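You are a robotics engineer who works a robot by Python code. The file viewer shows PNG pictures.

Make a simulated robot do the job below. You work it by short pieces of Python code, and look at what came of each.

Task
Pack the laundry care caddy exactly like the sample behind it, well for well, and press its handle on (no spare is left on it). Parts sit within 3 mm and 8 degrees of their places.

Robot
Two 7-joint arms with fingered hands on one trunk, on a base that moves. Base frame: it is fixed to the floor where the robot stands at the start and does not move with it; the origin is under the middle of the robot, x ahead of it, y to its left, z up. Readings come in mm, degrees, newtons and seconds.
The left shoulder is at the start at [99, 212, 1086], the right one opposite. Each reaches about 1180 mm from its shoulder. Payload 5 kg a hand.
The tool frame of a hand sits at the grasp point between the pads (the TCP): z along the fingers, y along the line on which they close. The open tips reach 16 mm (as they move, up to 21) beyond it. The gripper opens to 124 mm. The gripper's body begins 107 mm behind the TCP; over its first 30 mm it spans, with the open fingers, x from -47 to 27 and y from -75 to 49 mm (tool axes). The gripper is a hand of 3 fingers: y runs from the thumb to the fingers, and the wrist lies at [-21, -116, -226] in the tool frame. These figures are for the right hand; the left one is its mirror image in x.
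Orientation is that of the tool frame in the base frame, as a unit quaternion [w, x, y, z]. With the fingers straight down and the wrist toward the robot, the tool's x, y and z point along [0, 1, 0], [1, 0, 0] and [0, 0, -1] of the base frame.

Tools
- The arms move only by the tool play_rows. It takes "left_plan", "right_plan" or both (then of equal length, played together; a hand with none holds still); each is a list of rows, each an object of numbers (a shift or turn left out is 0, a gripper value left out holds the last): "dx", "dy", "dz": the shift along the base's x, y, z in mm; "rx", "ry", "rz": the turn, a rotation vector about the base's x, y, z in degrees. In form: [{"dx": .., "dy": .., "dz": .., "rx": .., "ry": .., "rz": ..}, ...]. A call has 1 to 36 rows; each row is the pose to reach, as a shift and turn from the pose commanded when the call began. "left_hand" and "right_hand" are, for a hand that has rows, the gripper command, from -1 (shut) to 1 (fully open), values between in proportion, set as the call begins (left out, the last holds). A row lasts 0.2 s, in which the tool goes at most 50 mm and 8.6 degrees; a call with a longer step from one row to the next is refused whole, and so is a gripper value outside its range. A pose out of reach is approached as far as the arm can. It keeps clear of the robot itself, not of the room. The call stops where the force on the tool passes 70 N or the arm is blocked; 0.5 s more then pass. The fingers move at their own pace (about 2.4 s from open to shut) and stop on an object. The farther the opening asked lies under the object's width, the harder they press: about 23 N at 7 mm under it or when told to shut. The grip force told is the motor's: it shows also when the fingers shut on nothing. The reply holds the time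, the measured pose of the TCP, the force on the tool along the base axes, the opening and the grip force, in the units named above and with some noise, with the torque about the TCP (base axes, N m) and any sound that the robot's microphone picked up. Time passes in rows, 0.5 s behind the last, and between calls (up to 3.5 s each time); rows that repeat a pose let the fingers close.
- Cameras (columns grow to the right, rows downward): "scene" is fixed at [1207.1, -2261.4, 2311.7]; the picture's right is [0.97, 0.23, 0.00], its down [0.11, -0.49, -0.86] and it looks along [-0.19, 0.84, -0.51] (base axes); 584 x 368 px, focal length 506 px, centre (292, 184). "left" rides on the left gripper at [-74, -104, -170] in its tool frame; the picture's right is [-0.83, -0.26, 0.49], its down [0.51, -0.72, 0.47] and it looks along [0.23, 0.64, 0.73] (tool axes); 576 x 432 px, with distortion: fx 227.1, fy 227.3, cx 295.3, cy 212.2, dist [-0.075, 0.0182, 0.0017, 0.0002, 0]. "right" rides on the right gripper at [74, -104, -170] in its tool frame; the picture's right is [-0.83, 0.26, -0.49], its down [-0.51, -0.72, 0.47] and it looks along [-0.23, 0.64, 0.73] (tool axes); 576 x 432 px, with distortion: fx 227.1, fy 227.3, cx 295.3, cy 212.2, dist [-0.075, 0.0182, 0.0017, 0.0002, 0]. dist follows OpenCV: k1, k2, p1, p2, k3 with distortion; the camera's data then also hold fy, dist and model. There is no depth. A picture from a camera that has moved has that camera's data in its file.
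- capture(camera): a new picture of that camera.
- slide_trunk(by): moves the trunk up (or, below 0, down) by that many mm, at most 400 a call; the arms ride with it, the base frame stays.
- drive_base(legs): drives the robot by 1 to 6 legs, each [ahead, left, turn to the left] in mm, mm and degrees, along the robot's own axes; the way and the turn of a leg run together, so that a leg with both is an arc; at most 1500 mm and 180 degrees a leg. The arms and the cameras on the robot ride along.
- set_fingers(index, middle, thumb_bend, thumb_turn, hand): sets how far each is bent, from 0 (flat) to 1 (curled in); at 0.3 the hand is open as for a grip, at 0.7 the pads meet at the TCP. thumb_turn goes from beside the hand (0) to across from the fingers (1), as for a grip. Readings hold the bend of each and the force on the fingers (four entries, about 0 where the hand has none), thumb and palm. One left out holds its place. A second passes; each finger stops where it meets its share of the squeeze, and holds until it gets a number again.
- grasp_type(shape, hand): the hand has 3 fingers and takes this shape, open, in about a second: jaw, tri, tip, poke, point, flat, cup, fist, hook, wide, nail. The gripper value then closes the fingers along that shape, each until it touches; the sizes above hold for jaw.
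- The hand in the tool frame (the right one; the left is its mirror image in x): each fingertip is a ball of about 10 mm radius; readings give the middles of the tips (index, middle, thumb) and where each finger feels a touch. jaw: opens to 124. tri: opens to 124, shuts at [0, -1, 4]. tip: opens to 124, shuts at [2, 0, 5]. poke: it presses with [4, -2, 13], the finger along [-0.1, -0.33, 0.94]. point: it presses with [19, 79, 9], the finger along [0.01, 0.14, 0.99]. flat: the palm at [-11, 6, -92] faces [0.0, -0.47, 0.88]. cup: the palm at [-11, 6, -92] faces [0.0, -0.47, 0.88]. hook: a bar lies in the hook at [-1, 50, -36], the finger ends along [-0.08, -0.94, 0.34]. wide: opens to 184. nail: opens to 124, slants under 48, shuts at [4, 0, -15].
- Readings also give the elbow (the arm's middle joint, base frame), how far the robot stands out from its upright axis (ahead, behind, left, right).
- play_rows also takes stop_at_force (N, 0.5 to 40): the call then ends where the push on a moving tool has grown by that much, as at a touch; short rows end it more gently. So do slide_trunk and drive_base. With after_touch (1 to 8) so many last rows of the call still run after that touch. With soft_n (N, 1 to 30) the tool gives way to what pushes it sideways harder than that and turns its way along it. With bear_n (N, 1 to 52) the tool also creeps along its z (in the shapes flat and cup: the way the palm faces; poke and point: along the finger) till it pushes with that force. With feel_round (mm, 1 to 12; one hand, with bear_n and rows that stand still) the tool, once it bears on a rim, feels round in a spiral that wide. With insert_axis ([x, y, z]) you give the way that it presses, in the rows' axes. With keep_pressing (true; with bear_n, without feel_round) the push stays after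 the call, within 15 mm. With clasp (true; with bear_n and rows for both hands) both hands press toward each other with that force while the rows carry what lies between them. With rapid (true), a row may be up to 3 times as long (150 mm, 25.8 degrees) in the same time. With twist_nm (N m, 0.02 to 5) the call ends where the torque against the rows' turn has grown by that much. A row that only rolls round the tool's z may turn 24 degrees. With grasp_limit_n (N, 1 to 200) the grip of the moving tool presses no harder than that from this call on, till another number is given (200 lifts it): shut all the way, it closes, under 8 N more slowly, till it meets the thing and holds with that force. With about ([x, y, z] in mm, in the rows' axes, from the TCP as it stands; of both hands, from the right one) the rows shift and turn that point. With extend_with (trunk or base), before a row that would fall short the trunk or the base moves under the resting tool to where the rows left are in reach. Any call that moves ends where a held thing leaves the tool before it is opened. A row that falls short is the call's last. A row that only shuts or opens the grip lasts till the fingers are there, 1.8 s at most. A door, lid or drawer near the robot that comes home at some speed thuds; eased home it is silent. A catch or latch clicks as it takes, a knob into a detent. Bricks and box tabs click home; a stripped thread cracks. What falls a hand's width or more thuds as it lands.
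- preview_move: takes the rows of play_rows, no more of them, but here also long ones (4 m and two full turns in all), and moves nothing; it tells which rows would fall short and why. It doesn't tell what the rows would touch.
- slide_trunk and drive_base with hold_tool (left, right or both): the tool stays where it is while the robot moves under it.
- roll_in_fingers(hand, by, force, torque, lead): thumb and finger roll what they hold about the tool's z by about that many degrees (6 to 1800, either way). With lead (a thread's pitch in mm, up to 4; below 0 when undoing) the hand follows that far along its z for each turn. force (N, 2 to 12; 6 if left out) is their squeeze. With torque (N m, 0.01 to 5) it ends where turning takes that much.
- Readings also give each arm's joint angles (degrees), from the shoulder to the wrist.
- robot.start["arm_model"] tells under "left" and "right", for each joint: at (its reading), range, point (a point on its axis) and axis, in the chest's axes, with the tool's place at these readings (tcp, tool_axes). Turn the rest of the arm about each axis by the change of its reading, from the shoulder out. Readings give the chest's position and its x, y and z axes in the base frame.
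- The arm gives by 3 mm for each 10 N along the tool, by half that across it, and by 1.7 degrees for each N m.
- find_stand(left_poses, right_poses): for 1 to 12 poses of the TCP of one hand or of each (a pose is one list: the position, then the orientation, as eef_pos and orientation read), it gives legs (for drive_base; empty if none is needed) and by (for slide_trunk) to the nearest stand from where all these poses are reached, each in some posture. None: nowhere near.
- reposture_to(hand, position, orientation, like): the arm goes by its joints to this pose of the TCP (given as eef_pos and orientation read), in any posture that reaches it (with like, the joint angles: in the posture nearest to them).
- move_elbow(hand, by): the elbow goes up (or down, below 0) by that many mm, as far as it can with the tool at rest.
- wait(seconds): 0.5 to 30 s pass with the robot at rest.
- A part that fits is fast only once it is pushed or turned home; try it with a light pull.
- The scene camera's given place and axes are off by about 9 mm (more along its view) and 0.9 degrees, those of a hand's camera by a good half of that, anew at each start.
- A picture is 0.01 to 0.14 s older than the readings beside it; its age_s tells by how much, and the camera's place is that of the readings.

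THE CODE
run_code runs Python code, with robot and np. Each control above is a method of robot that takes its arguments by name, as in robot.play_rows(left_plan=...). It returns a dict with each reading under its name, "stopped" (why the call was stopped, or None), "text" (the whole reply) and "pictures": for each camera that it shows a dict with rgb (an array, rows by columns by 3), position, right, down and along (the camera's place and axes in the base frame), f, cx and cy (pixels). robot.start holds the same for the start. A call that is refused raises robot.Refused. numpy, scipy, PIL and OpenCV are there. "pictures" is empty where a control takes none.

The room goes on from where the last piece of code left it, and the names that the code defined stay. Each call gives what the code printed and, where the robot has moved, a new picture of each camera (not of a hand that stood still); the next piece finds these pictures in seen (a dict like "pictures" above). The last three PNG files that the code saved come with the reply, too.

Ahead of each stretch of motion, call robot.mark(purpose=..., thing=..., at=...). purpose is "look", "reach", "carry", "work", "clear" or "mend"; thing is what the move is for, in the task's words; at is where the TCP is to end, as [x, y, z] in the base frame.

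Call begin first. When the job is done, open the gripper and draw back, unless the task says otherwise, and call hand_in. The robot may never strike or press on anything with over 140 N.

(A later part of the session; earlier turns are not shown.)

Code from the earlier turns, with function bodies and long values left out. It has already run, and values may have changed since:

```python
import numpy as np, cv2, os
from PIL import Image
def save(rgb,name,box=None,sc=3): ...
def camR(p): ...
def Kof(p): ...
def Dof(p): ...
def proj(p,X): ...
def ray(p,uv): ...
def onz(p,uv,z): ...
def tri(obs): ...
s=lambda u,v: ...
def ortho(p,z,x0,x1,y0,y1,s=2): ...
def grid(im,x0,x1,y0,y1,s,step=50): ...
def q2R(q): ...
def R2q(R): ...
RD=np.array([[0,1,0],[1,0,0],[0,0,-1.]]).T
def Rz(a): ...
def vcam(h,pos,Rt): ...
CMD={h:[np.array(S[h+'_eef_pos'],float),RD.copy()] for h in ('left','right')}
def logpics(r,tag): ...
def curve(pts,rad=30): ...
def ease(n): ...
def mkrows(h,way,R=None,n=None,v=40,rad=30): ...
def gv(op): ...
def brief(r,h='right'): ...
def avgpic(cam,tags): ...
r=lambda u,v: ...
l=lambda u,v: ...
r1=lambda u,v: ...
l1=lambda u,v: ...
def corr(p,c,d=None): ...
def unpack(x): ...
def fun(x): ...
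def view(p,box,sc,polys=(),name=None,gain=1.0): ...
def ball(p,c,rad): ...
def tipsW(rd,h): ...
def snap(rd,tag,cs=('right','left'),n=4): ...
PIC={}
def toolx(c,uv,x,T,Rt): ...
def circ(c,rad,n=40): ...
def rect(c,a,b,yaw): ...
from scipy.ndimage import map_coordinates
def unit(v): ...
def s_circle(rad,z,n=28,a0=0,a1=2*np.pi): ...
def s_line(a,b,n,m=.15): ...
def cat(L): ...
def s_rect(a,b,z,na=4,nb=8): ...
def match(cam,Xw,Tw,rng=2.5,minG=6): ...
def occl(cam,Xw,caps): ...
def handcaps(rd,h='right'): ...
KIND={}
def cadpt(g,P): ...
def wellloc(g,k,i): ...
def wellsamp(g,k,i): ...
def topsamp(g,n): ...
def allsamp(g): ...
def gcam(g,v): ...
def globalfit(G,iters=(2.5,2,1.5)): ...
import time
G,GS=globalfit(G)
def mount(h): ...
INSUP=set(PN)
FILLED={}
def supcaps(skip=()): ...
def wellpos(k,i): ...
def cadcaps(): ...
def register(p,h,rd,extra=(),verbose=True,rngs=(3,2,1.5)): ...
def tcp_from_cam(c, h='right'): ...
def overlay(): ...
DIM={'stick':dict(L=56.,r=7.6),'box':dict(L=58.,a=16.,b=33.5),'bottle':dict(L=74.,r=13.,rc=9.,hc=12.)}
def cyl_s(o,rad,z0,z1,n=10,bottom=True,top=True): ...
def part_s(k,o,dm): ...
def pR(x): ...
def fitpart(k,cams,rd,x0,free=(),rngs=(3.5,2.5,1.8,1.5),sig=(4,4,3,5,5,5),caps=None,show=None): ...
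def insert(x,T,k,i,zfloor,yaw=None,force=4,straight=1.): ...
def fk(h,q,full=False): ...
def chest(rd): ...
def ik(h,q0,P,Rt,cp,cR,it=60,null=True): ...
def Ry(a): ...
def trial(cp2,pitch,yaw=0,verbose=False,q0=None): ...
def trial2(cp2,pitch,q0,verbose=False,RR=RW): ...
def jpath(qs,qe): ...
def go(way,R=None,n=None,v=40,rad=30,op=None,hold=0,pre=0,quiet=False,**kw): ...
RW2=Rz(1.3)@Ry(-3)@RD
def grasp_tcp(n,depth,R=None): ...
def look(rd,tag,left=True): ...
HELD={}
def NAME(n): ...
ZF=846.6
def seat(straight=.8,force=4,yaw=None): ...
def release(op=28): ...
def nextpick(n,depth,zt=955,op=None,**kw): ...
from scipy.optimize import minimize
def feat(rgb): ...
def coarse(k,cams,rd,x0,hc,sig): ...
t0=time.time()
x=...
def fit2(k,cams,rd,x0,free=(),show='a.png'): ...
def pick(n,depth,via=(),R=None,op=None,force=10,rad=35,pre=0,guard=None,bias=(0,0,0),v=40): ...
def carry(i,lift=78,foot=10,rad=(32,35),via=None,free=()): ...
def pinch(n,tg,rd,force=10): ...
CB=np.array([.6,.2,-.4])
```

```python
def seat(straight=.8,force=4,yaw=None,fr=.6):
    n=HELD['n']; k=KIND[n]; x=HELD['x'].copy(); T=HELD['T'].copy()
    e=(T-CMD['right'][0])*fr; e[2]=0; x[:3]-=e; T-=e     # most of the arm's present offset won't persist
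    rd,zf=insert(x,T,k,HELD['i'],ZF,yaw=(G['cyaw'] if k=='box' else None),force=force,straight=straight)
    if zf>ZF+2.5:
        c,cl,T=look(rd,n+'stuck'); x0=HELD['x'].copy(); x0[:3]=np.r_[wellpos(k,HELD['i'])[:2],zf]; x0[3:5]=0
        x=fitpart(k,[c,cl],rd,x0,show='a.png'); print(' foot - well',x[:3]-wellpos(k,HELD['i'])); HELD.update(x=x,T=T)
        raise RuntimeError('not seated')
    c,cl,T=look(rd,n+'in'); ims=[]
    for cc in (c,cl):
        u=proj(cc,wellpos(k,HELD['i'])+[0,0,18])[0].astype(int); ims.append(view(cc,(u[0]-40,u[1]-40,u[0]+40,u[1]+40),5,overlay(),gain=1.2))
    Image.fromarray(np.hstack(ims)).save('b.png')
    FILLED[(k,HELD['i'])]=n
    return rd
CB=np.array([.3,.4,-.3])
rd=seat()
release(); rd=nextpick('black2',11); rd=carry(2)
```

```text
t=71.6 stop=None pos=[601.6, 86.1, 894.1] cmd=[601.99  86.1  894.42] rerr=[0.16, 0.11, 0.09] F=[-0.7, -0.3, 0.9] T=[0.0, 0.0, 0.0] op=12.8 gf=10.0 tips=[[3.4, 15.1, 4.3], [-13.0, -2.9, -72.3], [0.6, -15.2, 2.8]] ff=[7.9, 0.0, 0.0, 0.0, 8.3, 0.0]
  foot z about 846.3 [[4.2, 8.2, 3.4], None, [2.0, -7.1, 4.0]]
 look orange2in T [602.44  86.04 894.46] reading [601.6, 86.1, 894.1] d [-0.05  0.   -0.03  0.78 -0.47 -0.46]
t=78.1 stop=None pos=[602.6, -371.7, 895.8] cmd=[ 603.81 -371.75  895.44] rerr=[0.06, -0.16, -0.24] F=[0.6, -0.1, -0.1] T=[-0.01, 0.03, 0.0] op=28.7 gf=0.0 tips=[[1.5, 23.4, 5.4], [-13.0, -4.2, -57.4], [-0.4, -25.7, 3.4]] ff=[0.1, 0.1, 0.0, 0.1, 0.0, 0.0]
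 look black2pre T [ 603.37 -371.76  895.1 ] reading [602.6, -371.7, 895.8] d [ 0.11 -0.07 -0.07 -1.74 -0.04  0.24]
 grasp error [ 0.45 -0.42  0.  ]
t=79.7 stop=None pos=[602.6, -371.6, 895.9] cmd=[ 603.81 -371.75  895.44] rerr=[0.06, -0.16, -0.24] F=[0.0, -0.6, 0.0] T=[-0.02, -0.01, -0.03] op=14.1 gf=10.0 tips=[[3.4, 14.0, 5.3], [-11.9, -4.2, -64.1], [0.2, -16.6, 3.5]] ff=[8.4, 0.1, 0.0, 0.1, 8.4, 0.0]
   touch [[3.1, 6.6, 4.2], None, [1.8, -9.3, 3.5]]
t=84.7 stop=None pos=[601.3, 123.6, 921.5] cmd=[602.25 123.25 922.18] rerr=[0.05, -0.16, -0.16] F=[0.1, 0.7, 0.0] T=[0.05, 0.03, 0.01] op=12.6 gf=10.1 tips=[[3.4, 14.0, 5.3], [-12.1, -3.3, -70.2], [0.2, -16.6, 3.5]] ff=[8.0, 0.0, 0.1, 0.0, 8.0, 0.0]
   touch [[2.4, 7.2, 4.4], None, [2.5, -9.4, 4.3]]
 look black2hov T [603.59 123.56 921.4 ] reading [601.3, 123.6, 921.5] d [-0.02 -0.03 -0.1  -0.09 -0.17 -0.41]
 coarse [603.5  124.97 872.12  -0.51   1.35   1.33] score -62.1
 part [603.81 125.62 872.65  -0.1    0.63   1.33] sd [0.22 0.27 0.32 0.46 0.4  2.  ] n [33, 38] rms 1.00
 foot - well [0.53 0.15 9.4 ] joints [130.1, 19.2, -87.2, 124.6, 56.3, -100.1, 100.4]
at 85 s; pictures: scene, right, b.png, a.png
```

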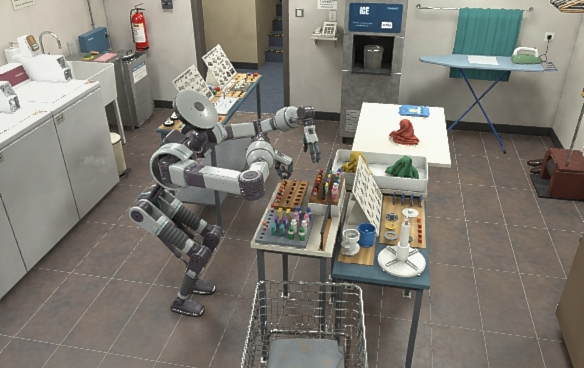

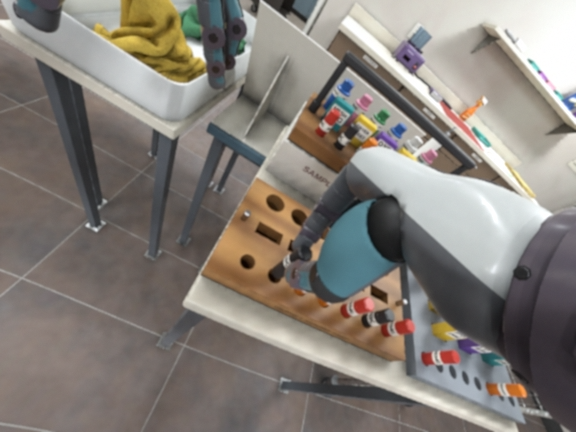

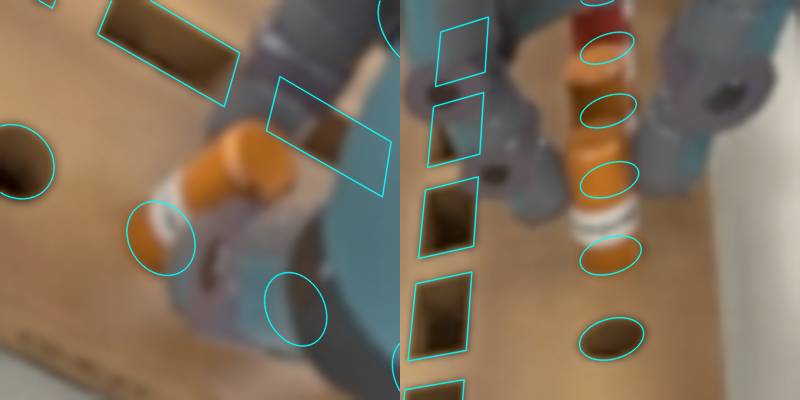

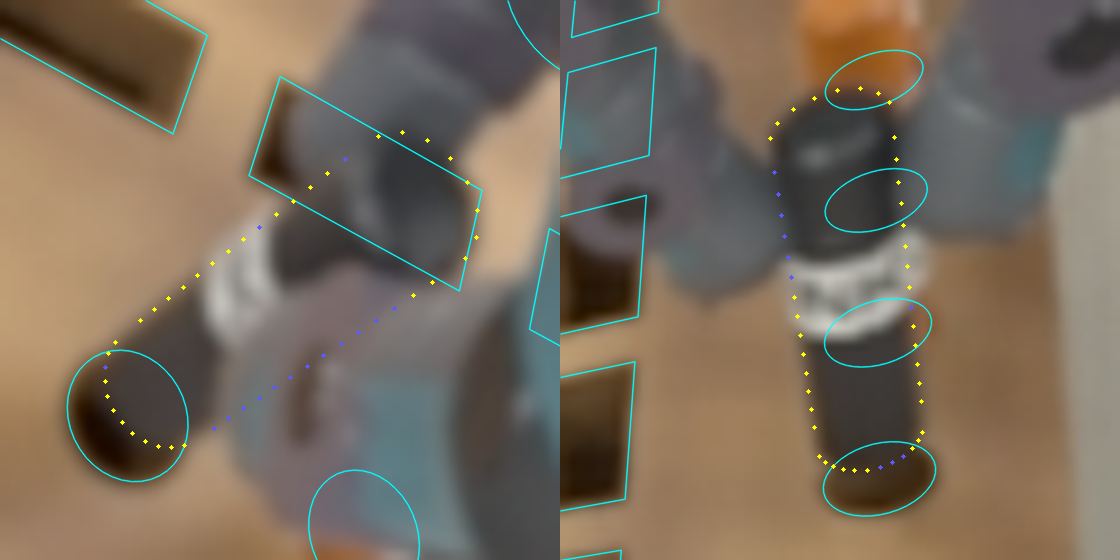

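```python
def seat(straight=.8,force=4,yaw=None,fr=.6):
    n=HELD['n']; k=KIND[n]; x=HELD['x'].copy(); T=HELD['T'].copy()
    rdg=np.array(PIC[list(PIC)[-1]]['rd']['right_eef_pos'])
    e=(.4*T+.6*rdg-CMD['right'][0])*fr; e[2]=0; x[:3]-=e; T-=e     # most of the arm's present offset won't persist
    rd,zf=insert(x,T,k,HELD['i'],ZF,yaw=(G['cyaw'] if k=='box' else None),force=force,straight=straight)
    if zf>ZF+2.5:
        c,cl,T=look(rd,n+'stuck'); x0=HELD['x'].copy(); x0[:3]=np.r_[wellpos(k,HELD['i'])[:2],zf]; x0[3:5]=0
        x=fitpart(k,[c,cl],rd,x0,show='a.png'); print(' foot - well',x[:3]-wellpos(k,HELD['i'])); HELD.update(x=x,T=T)
        raise RuntimeError('not seated')
    c,cl,T=look(rd,n+'in'); ims=[]
    for cc in (c,cl):
        u=proj(cc,wellpos(k,HELD['i'])+[0,0,18])[0].astype(int); ims.append(view(cc,(u[0]-40,u[1]-40,u[0]+40,u[1]+40),5,overlay(),gain=1.2))
    Image.fromarray(np.hstack(ims)).save('b.png')
    FILLED[(k,HELD['i'])]=n
    return rd
rd=seat()
release(); rd=nextpick('red1',11); rd=carry(1)
```

```text
t=86.6 stop=None pos=[600.7, 123.0, 897.4] cmd=[601.1  123.14 896.3 ] rerr=[-0.06, 0.14, -0.08] F=[-0.1, 0.4, 0.0] T=[0.0, -0.02, 0.01] op=12.5 gf=9.9 tips=[[3.4, 14.0, 5.3], [-12.1, -3.3, -70.2], [0.2, -16.6, 3.5]] ff=[8.3, 0.0, 0.1, 0.0, 7.8, 0.1]
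  foot z about 847.7 [[2.4, 7.0, 4.9], None, [1.5, -9.4, 4.3]]
 look black2in T [601.18 123.04 897.44] reading [600.7, 123.0, 897.4] d [-0.02  0.04 -0.01 -0.32 -1.12 -0.39]
t=91.8 stop=None pos=[597.6, -142.5, 897.0] cmd=[ 598.79 -141.04  895.44] rerr=[0.21, 0.0, 0.0] F=[-0.3, 0.0, 0.0] T=[0.0, -0.02, -0.01] op=28.2 gf=0.1 tips=[[2.0, 24.7, 4.6], [-12.8, -5.4, -56.6], [0.1, -25.1, 3.6]] ff=[0.0, 0.0, 0.1, 0.1, 0.0, 0.0]
 look red1pre T [ 597.67 -142.04  896.9 ] reading [597.6, -142.5, 897.0] d [-0.09 -0.01 -0.11 -0.67 -0.24  0.17]
 grasp error [0.85 0.78 0.  ]
t=93.4 stop=None pos=[597.4, -142.5, 896.9] cmd=[ 598.79 -141.04  895.44] rerr=[0.05, 0.16, -0.16] F=[0.5, 0.1, 0.0] T=[0.02, -0.01, 0.04] op=9.3 gf=10.2 tips=[[2.9, 11.9, 6.0], [-13.6, -4.8, -63.5], [0.7, -18.2, 3.2]] ff=[8.4, 0.1, 0.1, 0.1, 8.3, 0.0]
   touch [[3.8, 4.8, 6.1], None, [1.9, -9.7, 4.2]]
t=96.9 stop=None pos=[602.1, 156.2, 924.1] cmd=[601.07 157.02 923.74] rerr=[0.13, -0.08, -0.16] F=[0.4, 0.0, -0.1] T=[0.04, 0.04, 0.0] op=9.0 gf=9.9 tips=[[2.9, 11.9, 6.0], [-13.2, -3.6, -70.9], [0.7, -18.2, 3.2]] ff=[8.3, 0.1, 0.0, 0.1, 8.4, 0.0]
   touch [[4.1, 5.1, 5.3], None, [2.0, -9.9, 3.8]]
 look red1hov T [602.64 155.6  923.6 ] reading [602.1, 156.2, 924.1] d [-0.01 -0.   -0.04 -0.18 -1.2  -0.33]
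 coarse [602.17 158.86 871.93   0.56   0.55   1.33] score -69.7
 part [602.1  159.8  873.62   0.03  -0.09   1.33] sd [0.19 0.28 0.35 0.49 0.49 2.  ] n [36, 41] rms 0.94
 foot - well [-0.25 -0.74  9.96] joints [131.0, 15.1, -87.5, 121.6, 57.0, -100.4, 101.6]
at 97 s; pictures: scene, right, b.png, a.png
```

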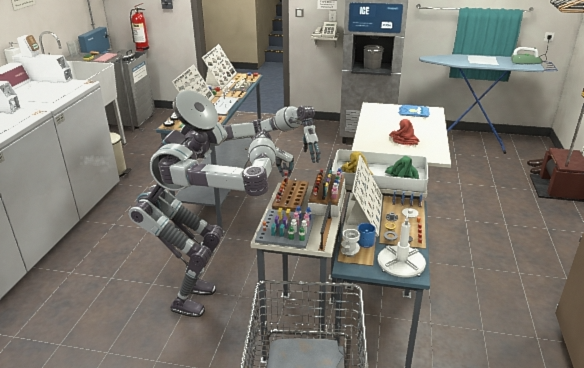

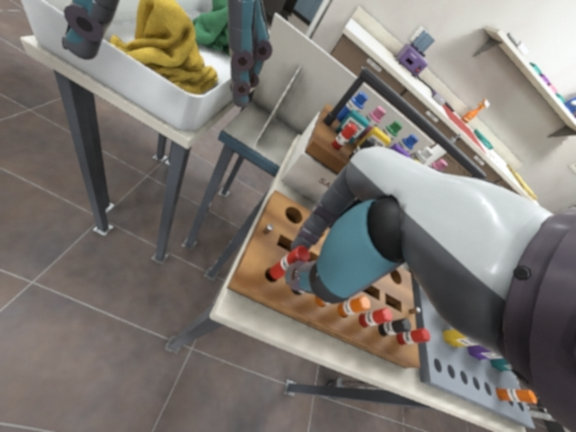

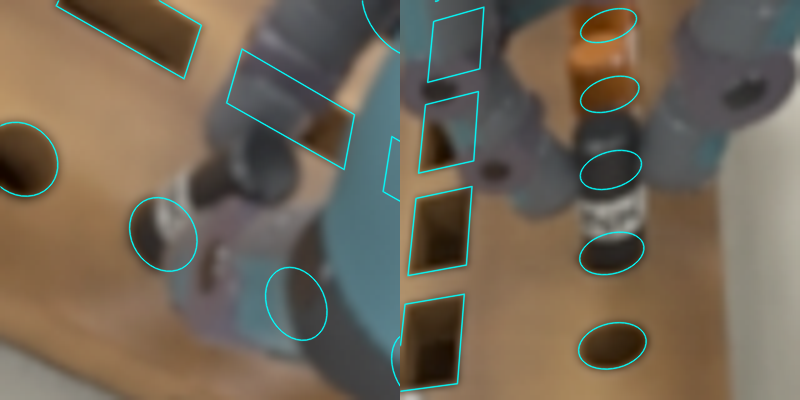

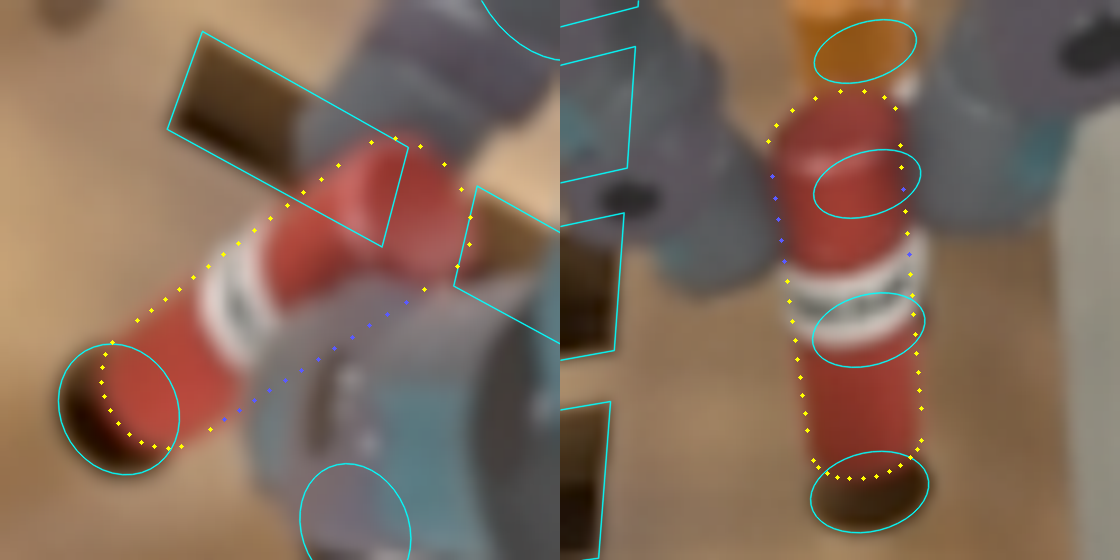

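```python
rd=seat()
rd=release(24); brief(rd)
c,cl,T=look(rd,'rel1')
Rt=q2R(rd['right_orientation'])
po=[]
for yy in range(-50,61,10): po.append((np.array([T+[yy,2,-20],T+[yy,2,60]]),(255,255,0) if yy else (255,0,0)))
for zz in range(-20,61,10): po.append((np.array([T+[-50,2,zz],T+[60,2,zz]]),(255,255,0) if zz else (255,0,0)))
# side view rectified to the plane y = pinch plane
xs=np.arange(70,-60,-1/8); zs=np.arange(70,-35,-1/8); Xg,Zg=np.meshgrid(xs,zs)
uv=proj(cl,np.stack([T[0]+Xg.ravel(),np.full(Xg.size,T[1]+2),T[2]+Zg.ravel()],1)).astype(np.float32).reshape(*Xg.shape,2)
im=cv2.remap((255*(cl['rgb']/255.)**(1/1.4)).astype(np.uint8),uv[...,0],uv[...,1],cv2.INTER_CUBIC)
for a in range(-50,70,10):
    for b in range(-30,70,10): cv2.drawMarker(im,(int((70-a)*8),int((70-b)*8)),(255,255,0),cv2.MARKER_CROSS,6,1)
    cv2.putText(im,str(a),(int((70-a)*8)-8,12),0,.45,(255,255,0),1)
for b in range(-30,70,10): cv2.putText(im,str(b),(2,int((70-b)*8)+4),0,.45,(255,255,0),1)
for t in np.array(rd['right_fingertips'])[[0,2]]@Rt.T: cv2.circle(im,(int((70-t[0])*8),int((70-t[2])*8)),int(8*9),(255,0,0),1)
Image.fromarray(im).save('a.png')
```

```text
t=98.7 stop=None pos=[601.5, 156.0, 898.3] cmd=[601.97 157.28 897.33] rerr=[0.31, 0.03, -0.16] F=[1.9, 0.8, -0.2] T=[0.02, -0.03, -0.02] op=9.1 gf=9.5 tips=[[2.9, 11.9, 6.0], [-13.2, -3.6, -70.9], [1.2, -18.0, 2.8]] ff=[8.6, 0.1, 0.2, 0.0, 8.5, 0.0]
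  foot z about 847.6 [[3.6, 6.0, 6.0], None, [3.4, -10.5, 3.8]]
 look red1in T [601.38 156.44 897.8 ] reading [601.5, 156.0, 898.3] d [ 0.02  0.01  0.02 -0.17  0.45 -0.04]
t=100.2 stop=None pos=[601.2, 156.0, 898.4] cmd=[601.97 157.28 897.33] rerr=[0.31, 0.03, -0.16] F=[0.9, -0.3, 0.0] T=[0.01, 0.0, -0.02] op=23.2 gf=0.1 tips=[[1.7, 21.9, 6.6], [-12.4, -4.1, -58.4], [0.3, -22.8, 3.2]] ff=[0.1, 0.1, 0.0, 0.0, 0.0, 0.0]
 look rel1 T [600.78 156.46 898.25] reading [601.2, 156.0, 898.4] d [ 0.01  0.    0.   -0.46  0.58  0.22]
at 100 s; pictures: scene, right, b.png, a.png
```

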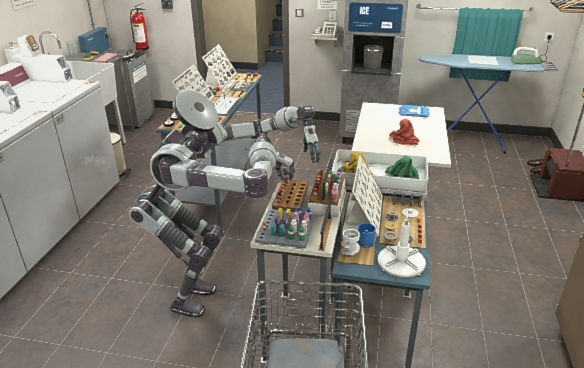

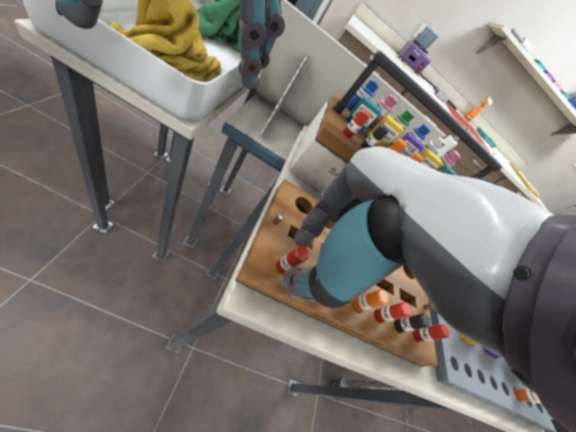

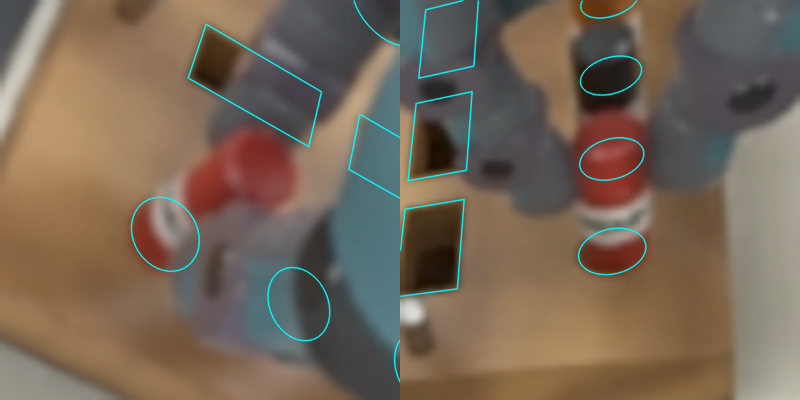

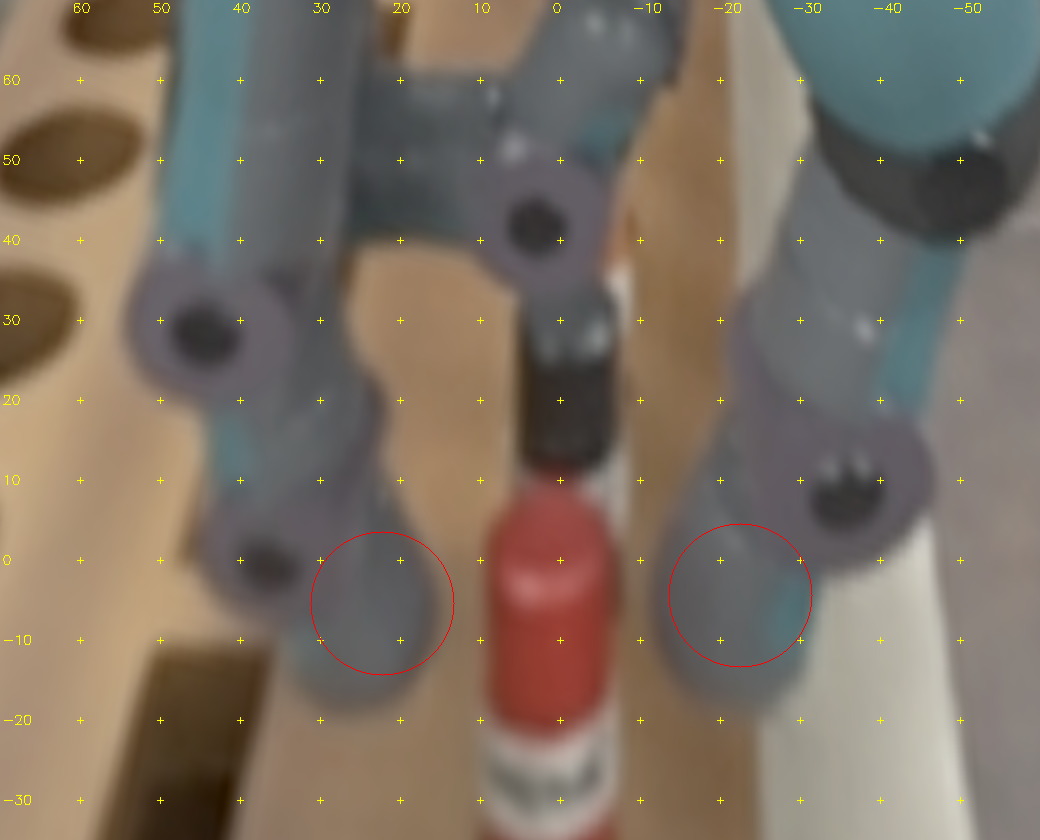

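```python
RWB=Rz(-2.7)@Ry(-3)@RD
DIM['box'].update(L=58.,a=16.2,b=33.5)
rd=nextpick('tealB',8,zt=968,op=22.5,R=RWB,bias=(.8,4.5,0),rad=38)
c,cl,T=look(rd,'tealBg')
u=proj(c,T)[0].astype(int); view(c,(u[0]-70,u[1]-60,u[0]+50,u[1]+60),7,overlay(),'c.png',gain=1.3)
rd=carry(5,lift=80,free=('L','a','b'))
```

```text
t=105.4 stop=None pos=[697.6, -318.5, 901.4] cmd=[ 697.49 -319.29  900.81] rerr=[-0.08, 0.25, -0.06] F=[-0.1, -0.6, 0.0] T=[-0.01, 0.0, 0.01] op=25.2 gf=0.1 tips=[[1.9, 21.1, 4.8], [-11.4, -4.1, -57.0], [0.9, -22.2, 2.7]] ff=[0.1, 0.1, 0.0, 0.0, 0.0, 0.1]
 look tealBpre T [ 697.13 -319.21  901.43] reading [697.6, -318.5, 901.4] d [ 0.09 -0.06 -0.06 -0.09  0.22  0.58]
 grasp error [-0.13 -0.76  0.  ]
t=106.6 stop=None pos=[697.7, -318.6, 901.3] cmd=[ 697.49 -319.29  900.81] rerr=[-0.08, 0.25, -0.06] F=[-0.4, -0.2, 0.0] T=[-0.04, 0.02, 0.0] op=16.0 gf=10.5 tips=[[2.9, 16.0, 3.9], [-12.3, -5.6, -60.0], [0.2, -15.5, 2.7]] ff=[6.2, 0.0, 0.0, 0.0, 6.3, 0.0]
   touch [[2.4, 9.2, 4.1], None, [1.0, -7.3, 4.0]]
 look tealBg T [ 697.42 -319.27  901.27] reading [697.7, -318.6, 901.3] d [ 0.08 -0.04 -0.05  0.2   0.3   0.52]
t=110.0 stop=None pos=[654.7, -35.2, 925.6] cmd=[655.04 -34.56 927.55] rerr=[-0.16, 0.33, -0.06] F=[-0.3, -0.2, -0.2] T=[-0.01, 0.0, -0.05] op=14.0 gf=10.0 tips=[[1.4, 15.7, 4.7], [-11.5, -4.0, -70.5], [-0.6, -14.8, 2.9]] ff=[7.5, 0.0, 0.0, 0.0, 7.5, 0.0]
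   touch [[1.9, 9.3, 3.7], None, [0.6, -7.3, 4.1]]
 look tealBhov T [654.48 -35.07 926.34] reading [654.7, -35.2, 925.6] d [-0.06  0.02 -0.03 -0.18 -0.45 -1.04]
 coarse [656.18 -39.03 871.68  -1.09   0.39   4.22] score -103.1
Traceback (most recent call last):
  File "code27", line 32, in carry
    x=fit2(k,[c,cl],rd,np.r_[T+off,0,0,G['byaw']],free=free)
  File "code27", line 4, in fit2
    xf=fitpart(k,cams,rd,xc,free=free,rngs=(1.8,1.5,1.3),sig=(1.5,1.5,1.5,2,2,2),show=show)
  File "code17", line 37, in fitpart
    so=least_squares(f,x,loss='cauchy'); x=so.x
  File "code17", line 35, in f
    out=[((proj(c,samp(x,c,o)[0])-m)*n).sum(1)*w/.4 for c,(o,m,n,w) in zip(cams,M)]
           ~~~~~~~~~~~~~~~~~~~~~~^~
ValueError: operands could not be broadcast together with shapes (74,2) (72,2)
at 110 s; pictures: scene, right, c.png
```

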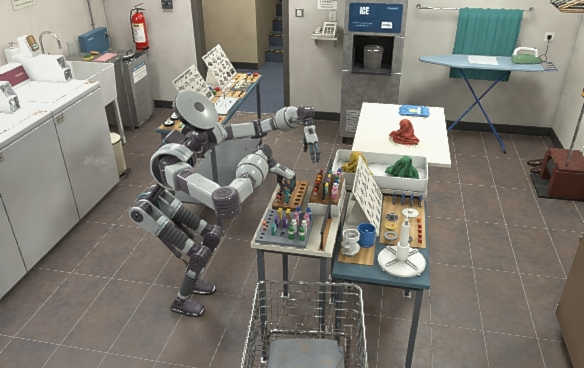

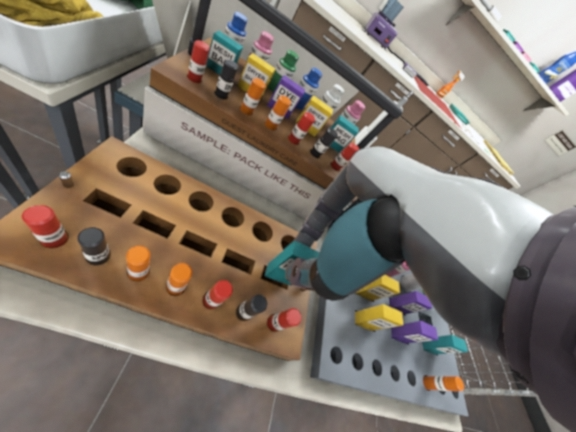

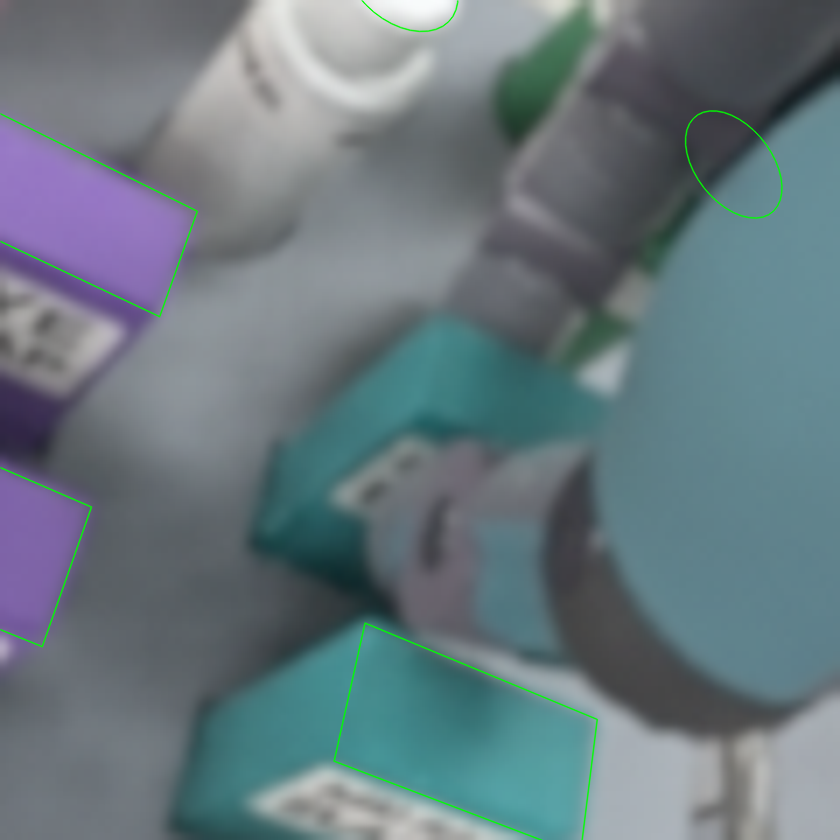

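```python
def part_s(k,o,dm):
    if k=='stick': return cat(cyl_s(o,dm['r'],0,dm['L'],14))
    if k=='bottle': return cat(cyl_s(o,dm['r'],0,dm['L']-dm['hc']-4,18,top=False)+cyl_s(o,dm['rc'],dm['L']-dm['hc']*.6,dm['L'],3,bottom=False))
    h=np.array([dm['a']/2,dm['b']/2,dm['L']/2]); oc=o-[0,0,29]; L=[]
    vis=lambda ax,s_:s_*oc[ax]>(8,17,29)[ax]
    for ax in range(3):
        i,j=[a for a in range(3) if a!=ax]
        for si in (1,-1):
            for sj in (1,-1):
                if vis(i,si)!=vis(j,sj) or (vis(i,si) and ax!=2):
                    a=np.zeros(3);a[i]=si*h[i];a[j]=sj*h[j];b=a.copy();a[ax]=-h[ax];b[ax]=h[ax]
                    L.append(s_line(a+[0,0,h[2]],b+[0,0,h[2]],(6,9,15)[ax],[.2,.12,.07][ax]))
    return cat(L)
e=PIC['tealBhov']; rd=e['rd']
x=fit2('box',[e['c'],e['cl']],rd,np.array([656,-39,872,-1,0,3.]),free=('L','a','b'))
print(x[:3]-wellpos('box',5)); HELD.update(x=x,T=e['T'],i=5)
```

```text
coarse [656.35 -39.13 871.15  -0.82   0.83   5.43] score -112.3
 part [655.15 -38.25 870.91   0.51   2.59   2.75  59.97  15.25  34.91] sd [0.24 0.67 0.42 0.5  0.36 0.7  0.6  0.25 1.36] n [49, 69] rms 0.62
[ 0.83 -1.11  7.93]
at 110 s; pictures: a.png
```

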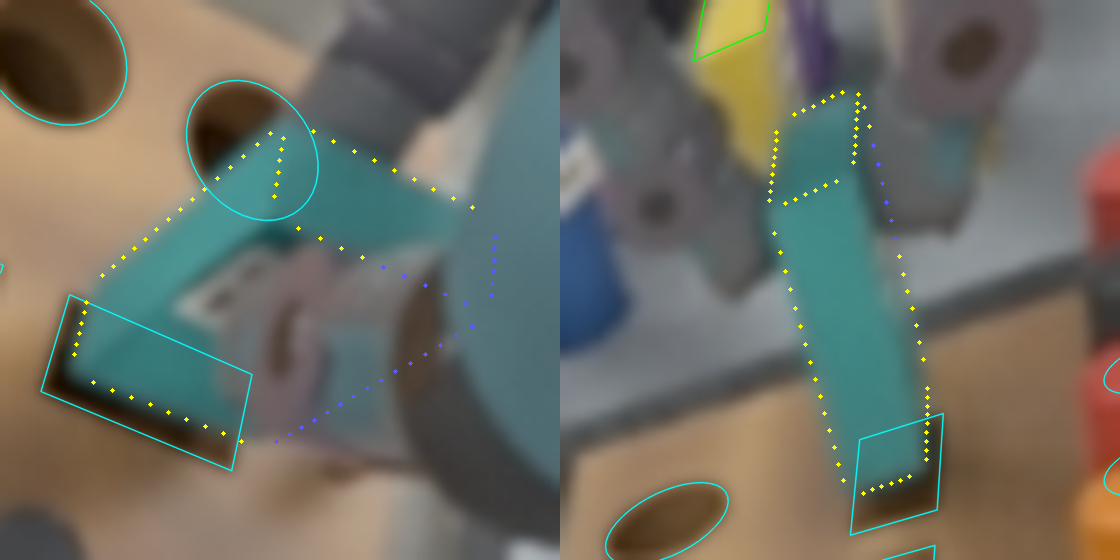

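```python
DIM['box'].update(L=59.6,a=15.6,b=33.8)
def fit2(k,cams,rd,x0,free=(),show='a.png'):
    xc=coarse(k,cams,rd,np.array(x0,float),handcaps(rd)+cadcaps(),None)
    xf=fitpart(k,cams,rd,xc,free=free,rngs=(1.8,1.5,1.3),sig=(1.5,1.5,1.5,2,2,2),show=show)
    f=.85 if k=='box' else .7
    xf[:6]=f*xf[:6]+(1-f)*xc; return xf
x=fit2('box',[e['c'],e['cl']],rd,x[:6]); print(x[:3]-wellpos('box',5)); HELD.update(x=x)
ZF=846.4
rd=seat(straight=.9)
```

```text
coarse [656.36 -39.34 870.02  -0.69   1.12   5.47] score -116.9
 part [655.07 -37.66 871.19   0.61   2.69   3.04] sd [0.2  0.32 0.28 0.44 0.25 0.58] n [49, 68] rms 0.64
[ 0.52 -0.47  7.95]
t=112.1 stop=None pos=[652.5, -34.0, 903.2] cmd=[652.24 -34.02 902.85] rerr=[0.12, 0.02, 0.02] F=[-0.3, -0.5, -0.4] T=[0.01, 0.06, 0.0] op=14.5 gf=10.4 tips=[[1.4, 15.7, 4.7], [-11.7, -3.3, -71.0], [-0.6, -14.8, 2.9]] ff=[7.6, 0.0, 0.0, 0.0, 8.1, 0.1]
  foot z about 846.7 [[2.0, 9.5, 3.5], None, [0.7, -6.6, 4.1]]
 look tealBin T [652.62 -34.39 901.76] reading [652.5, -34.0, 903.2] d [-0.    0.05 -0.08  0.66 -0.36 -0.32]
at 112 s; pictures: scene, right, a.png, b.png
```

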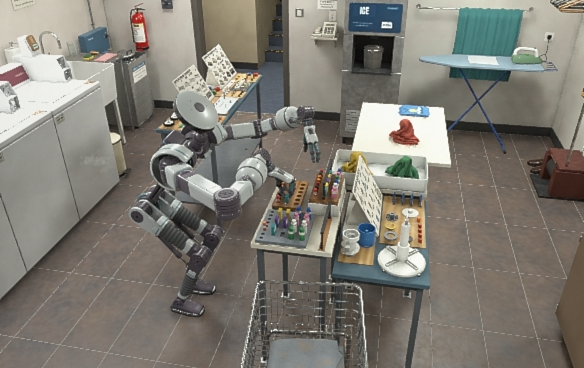

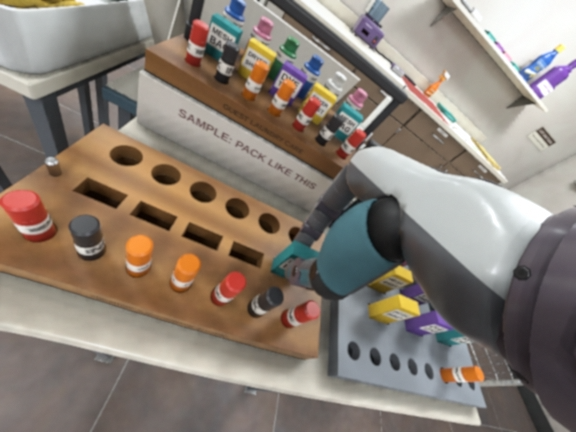

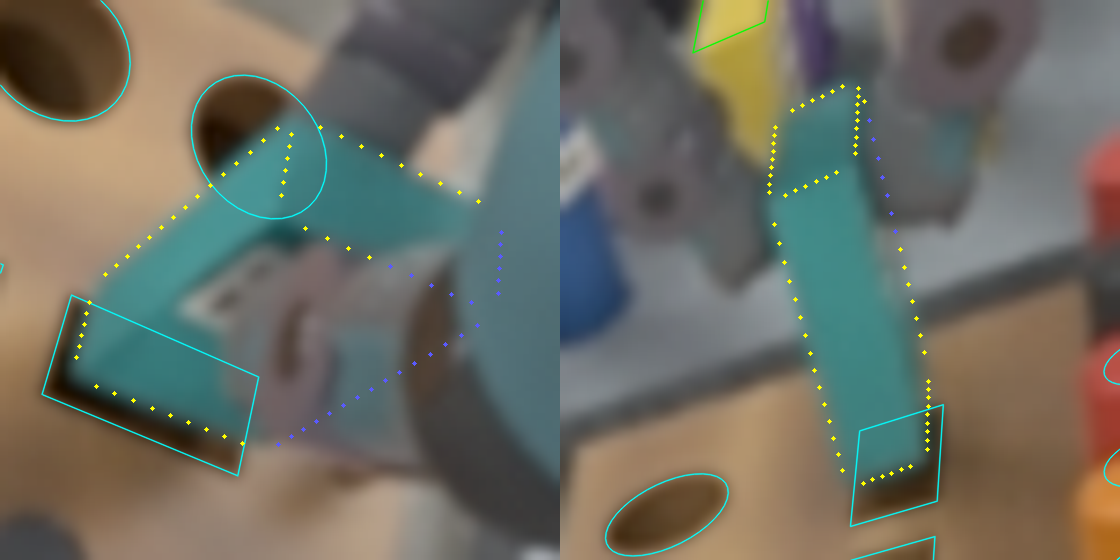

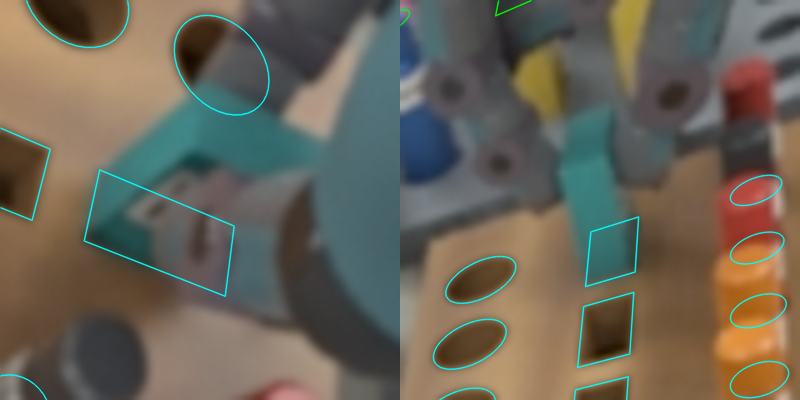

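```python
RWB=Rz(-3.5)@Ry(-3.5)@RD
release(23)
rd=nextpick('yellowB',8,zt=968,R=RWB,bias=(.5,-4,0),rad=36)
rd=carry(4,lift=80,foot=11)
```

```text
t=116.2 stop=None pos=[693.7, -189.4, 901.2] cmd=[ 694.21 -188.1   900.8 ] rerr=[-0.05, -0.07, -0.15] F=[0.7, 0.4, 0.0] T=[0.01, 0.02, -0.02] op=24.2 gf=0.0 tips=[[1.7, 20.1, 4.9], [-10.9, -5.2, -56.9], [0.0, -21.8, 2.9]] ff=[0.0, 0.0, 0.0, 0.0, 0.0, 0.0]
 look yellowBpre T [ 693.31 -188.4   900.72] reading [693.7, -189.4, 901.2] d [-0.02 -0.02 -0.02  0.41  1.55  0.4 ]
 grasp error [0.44 0.29 0.  ]
t=117.4 stop=None pos=[694.0, -189.5, 901.4] cmd=[ 694.21 -188.1   900.8 ] rerr=[-0.05, -0.07, -0.15] F=[-0.8, 0.8, 0.7] T=[0.0, -0.01, 0.01] op=15.4 gf=10.0 tips=[[3.3, 15.5, 4.3], [-13.0, -5.6, -59.8], [0.0, -15.8, 2.7]] ff=[8.0, 0.1, 0.0, 0.1, 7.9, 0.0]
   touch [[1.4, 7.8, 3.9], None, [1.6, -7.9, 3.6]]
t=120.3 stop=None pos=[654.1, 2.5, 928.8] cmd=[653.04   2.82 929.65] rerr=[-0.05, -0.07, -0.15] F=[0.6, -0.5, -0.7] T=[-0.03, -0.03, -0.01] op=14.2 gf=9.7 tips=[[3.3, 15.5, 4.3], [-12.5, -2.6, -71.4], [0.0, -15.8, 2.7]] ff=[8.3, 0.0, 0.0, 0.0, 8.2, 0.1]
   touch [[1.4, 8.3, 3.9], None, [0.9, -7.6, 4.3]]
 look yellowBhov T [654.17   2.3  927.79] reading [654.1, 2.5, 928.8] d [ 0.03  0.02 -0.06  0.56  0.49 -0.74]
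 coarse [655.21   9.22 871.53   0.2    1.04   1.31] score -102.7
 part [655.06   8.92 872.52   0.31   1.09   2.02] sd [0.15 0.2  0.23 0.3  0.22 0.46] n [56, 69] rms 0.72
 foot - well [ 1.41 -0.51  9.31] joints [128.8, 34.4, -86.0, 127.2, 55.0, -96.7, 93.0]
at 120 s; pictures: scene, right, a.png
```

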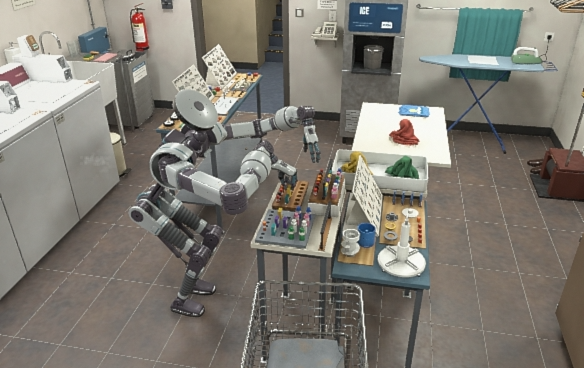

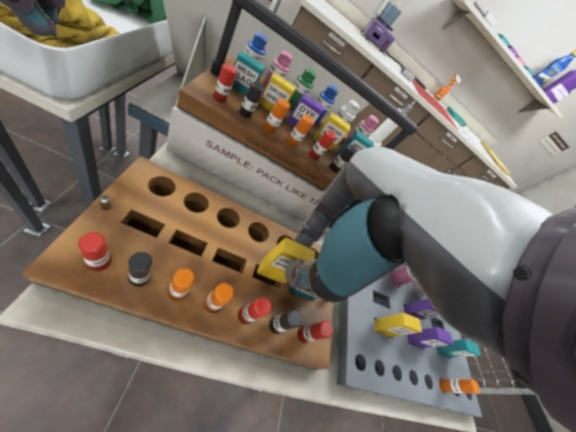

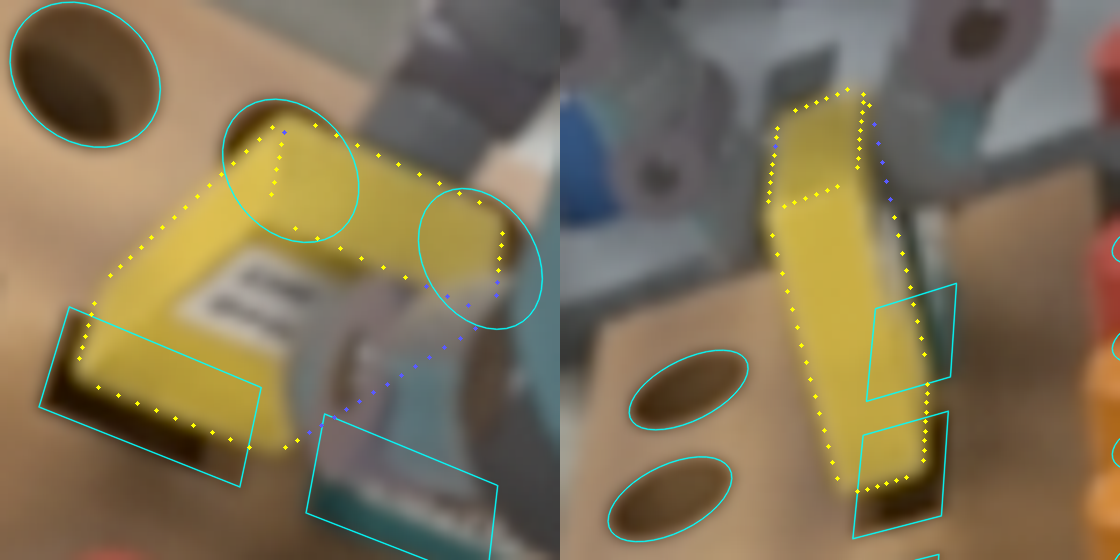

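```python
rd=seat(straight=.9)
release(23)
rd=nextpick('purpleB',8,zt=968,R=RWB,bias=(.5,0,0),rad=36)
rd=carry(3,lift=80,foot=11)
```

```text
t=122.0 stop=stopped in row 6 (right hand): the force on the tool changed by as much as was asked; the commanded pose now lies on the row's line, as far along as the tool got pos=[650.8, 3.0, 918.3] cmd=[651.27   3.35 903.68] rerr=[-0.14, -0.22, 0.05] F=[0.4, -0.2, 0.4] T=[0.02, -0.01, 0.01] op=13.7 gf=10.1 tips=[[3.1, 13.3, 4.2], [-12.5, -2.6, -71.4], [0.4, -14.3, 3.2]] ff=[6.7, 0.0, 0.1, 0.0, 6.7, 0.0]
  foot z about 861.0 [[1.6, 10.3, 4.9], None, [0.9, -5.9, 3.7]]
 look yellowBstuck T [650.49   3.24 917.76] reading [650.8, 3.0, 918.3] d [ 0.07  0.02 -0.12 -0.46  0.19 -0.13]
 part [654.14  10.47 865.3   -0.56  -0.39   2.17] sd [0.19 0.24 0.28 0.35 0.23 0.53] n [49, 66] rms 0.90
 foot - well [0.47 0.99 2.24]
Traceback (most recent call last):
  File "code36", line 2, in <module>
    rd=seat(straight=.9)
  File "code30", line 10, in seat
    raise RuntimeError('not seated')
RuntimeError: not seated
at 122 s; pictures: scene, right, a.png
```

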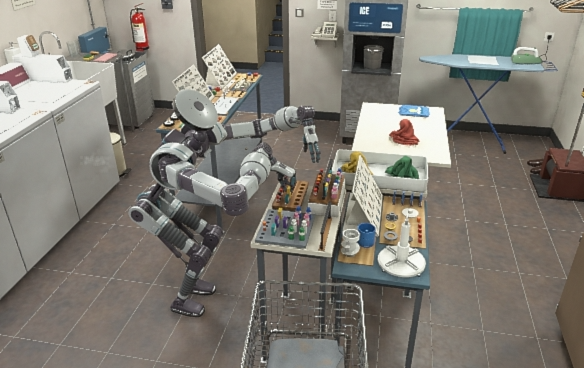

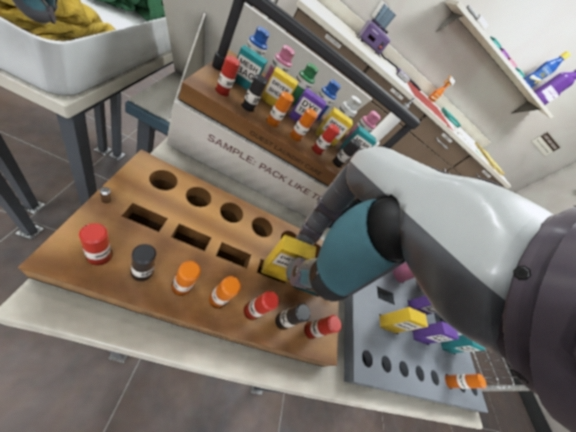

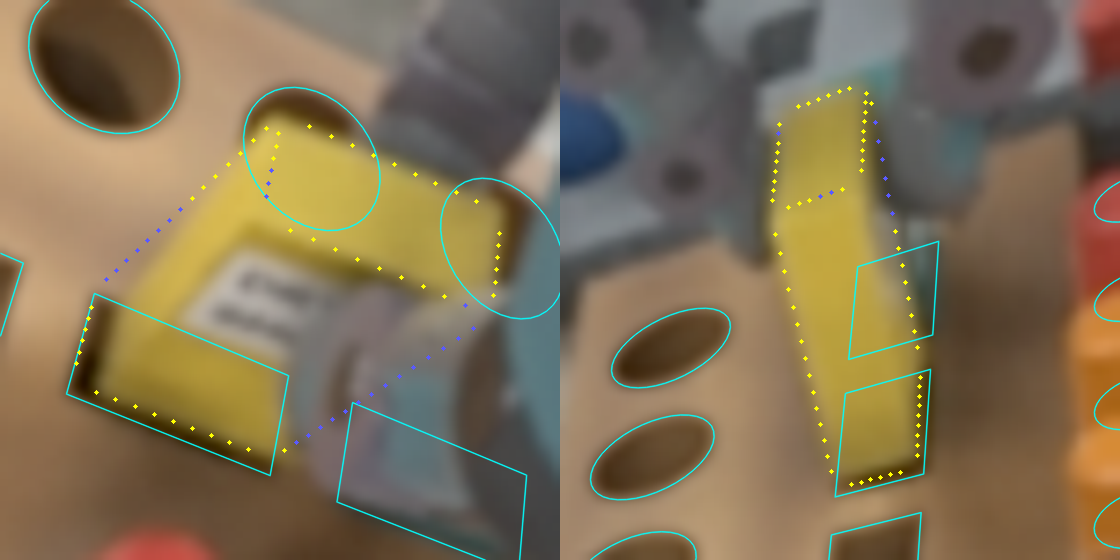

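```python
e=PIC['yellowBstuck']; rd=e['rd']
for t_,s_ in ((-5,'a.png'),):
    x=fit2('box',[e['c'],e['cl']],rd,np.array([653.5,6,865,t_,0,1.5]),show=s_); print(x,x[:3]-wellpos('box',4))
ims=[]
for cc in (e['c'],e['cl']):
    u=proj(cc,wellpos('box',4)+[0,0,22])[0].astype(int); ims.append(view(cc,(u[0]-35,u[1]-35,u[0]+35,u[1]+35),9,[],gain=1.2))
Image.fromarray(np.hstack(ims)).save('b.png')
```

```text
coarse [654.74   5.46 863.79  -5.34  -0.38   2.  ] score -98.2
 part [654.49   5.84 865.18  -5.47  -0.5    1.44] sd [0.16 0.21 0.29 0.3  0.21 0.43] n [56, 68] rms 0.64
[654.53   5.78 864.97  -5.45  -0.48   1.52] [ 0.85 -3.69  1.91]
at 122 s; pictures: a.png, b.png
```

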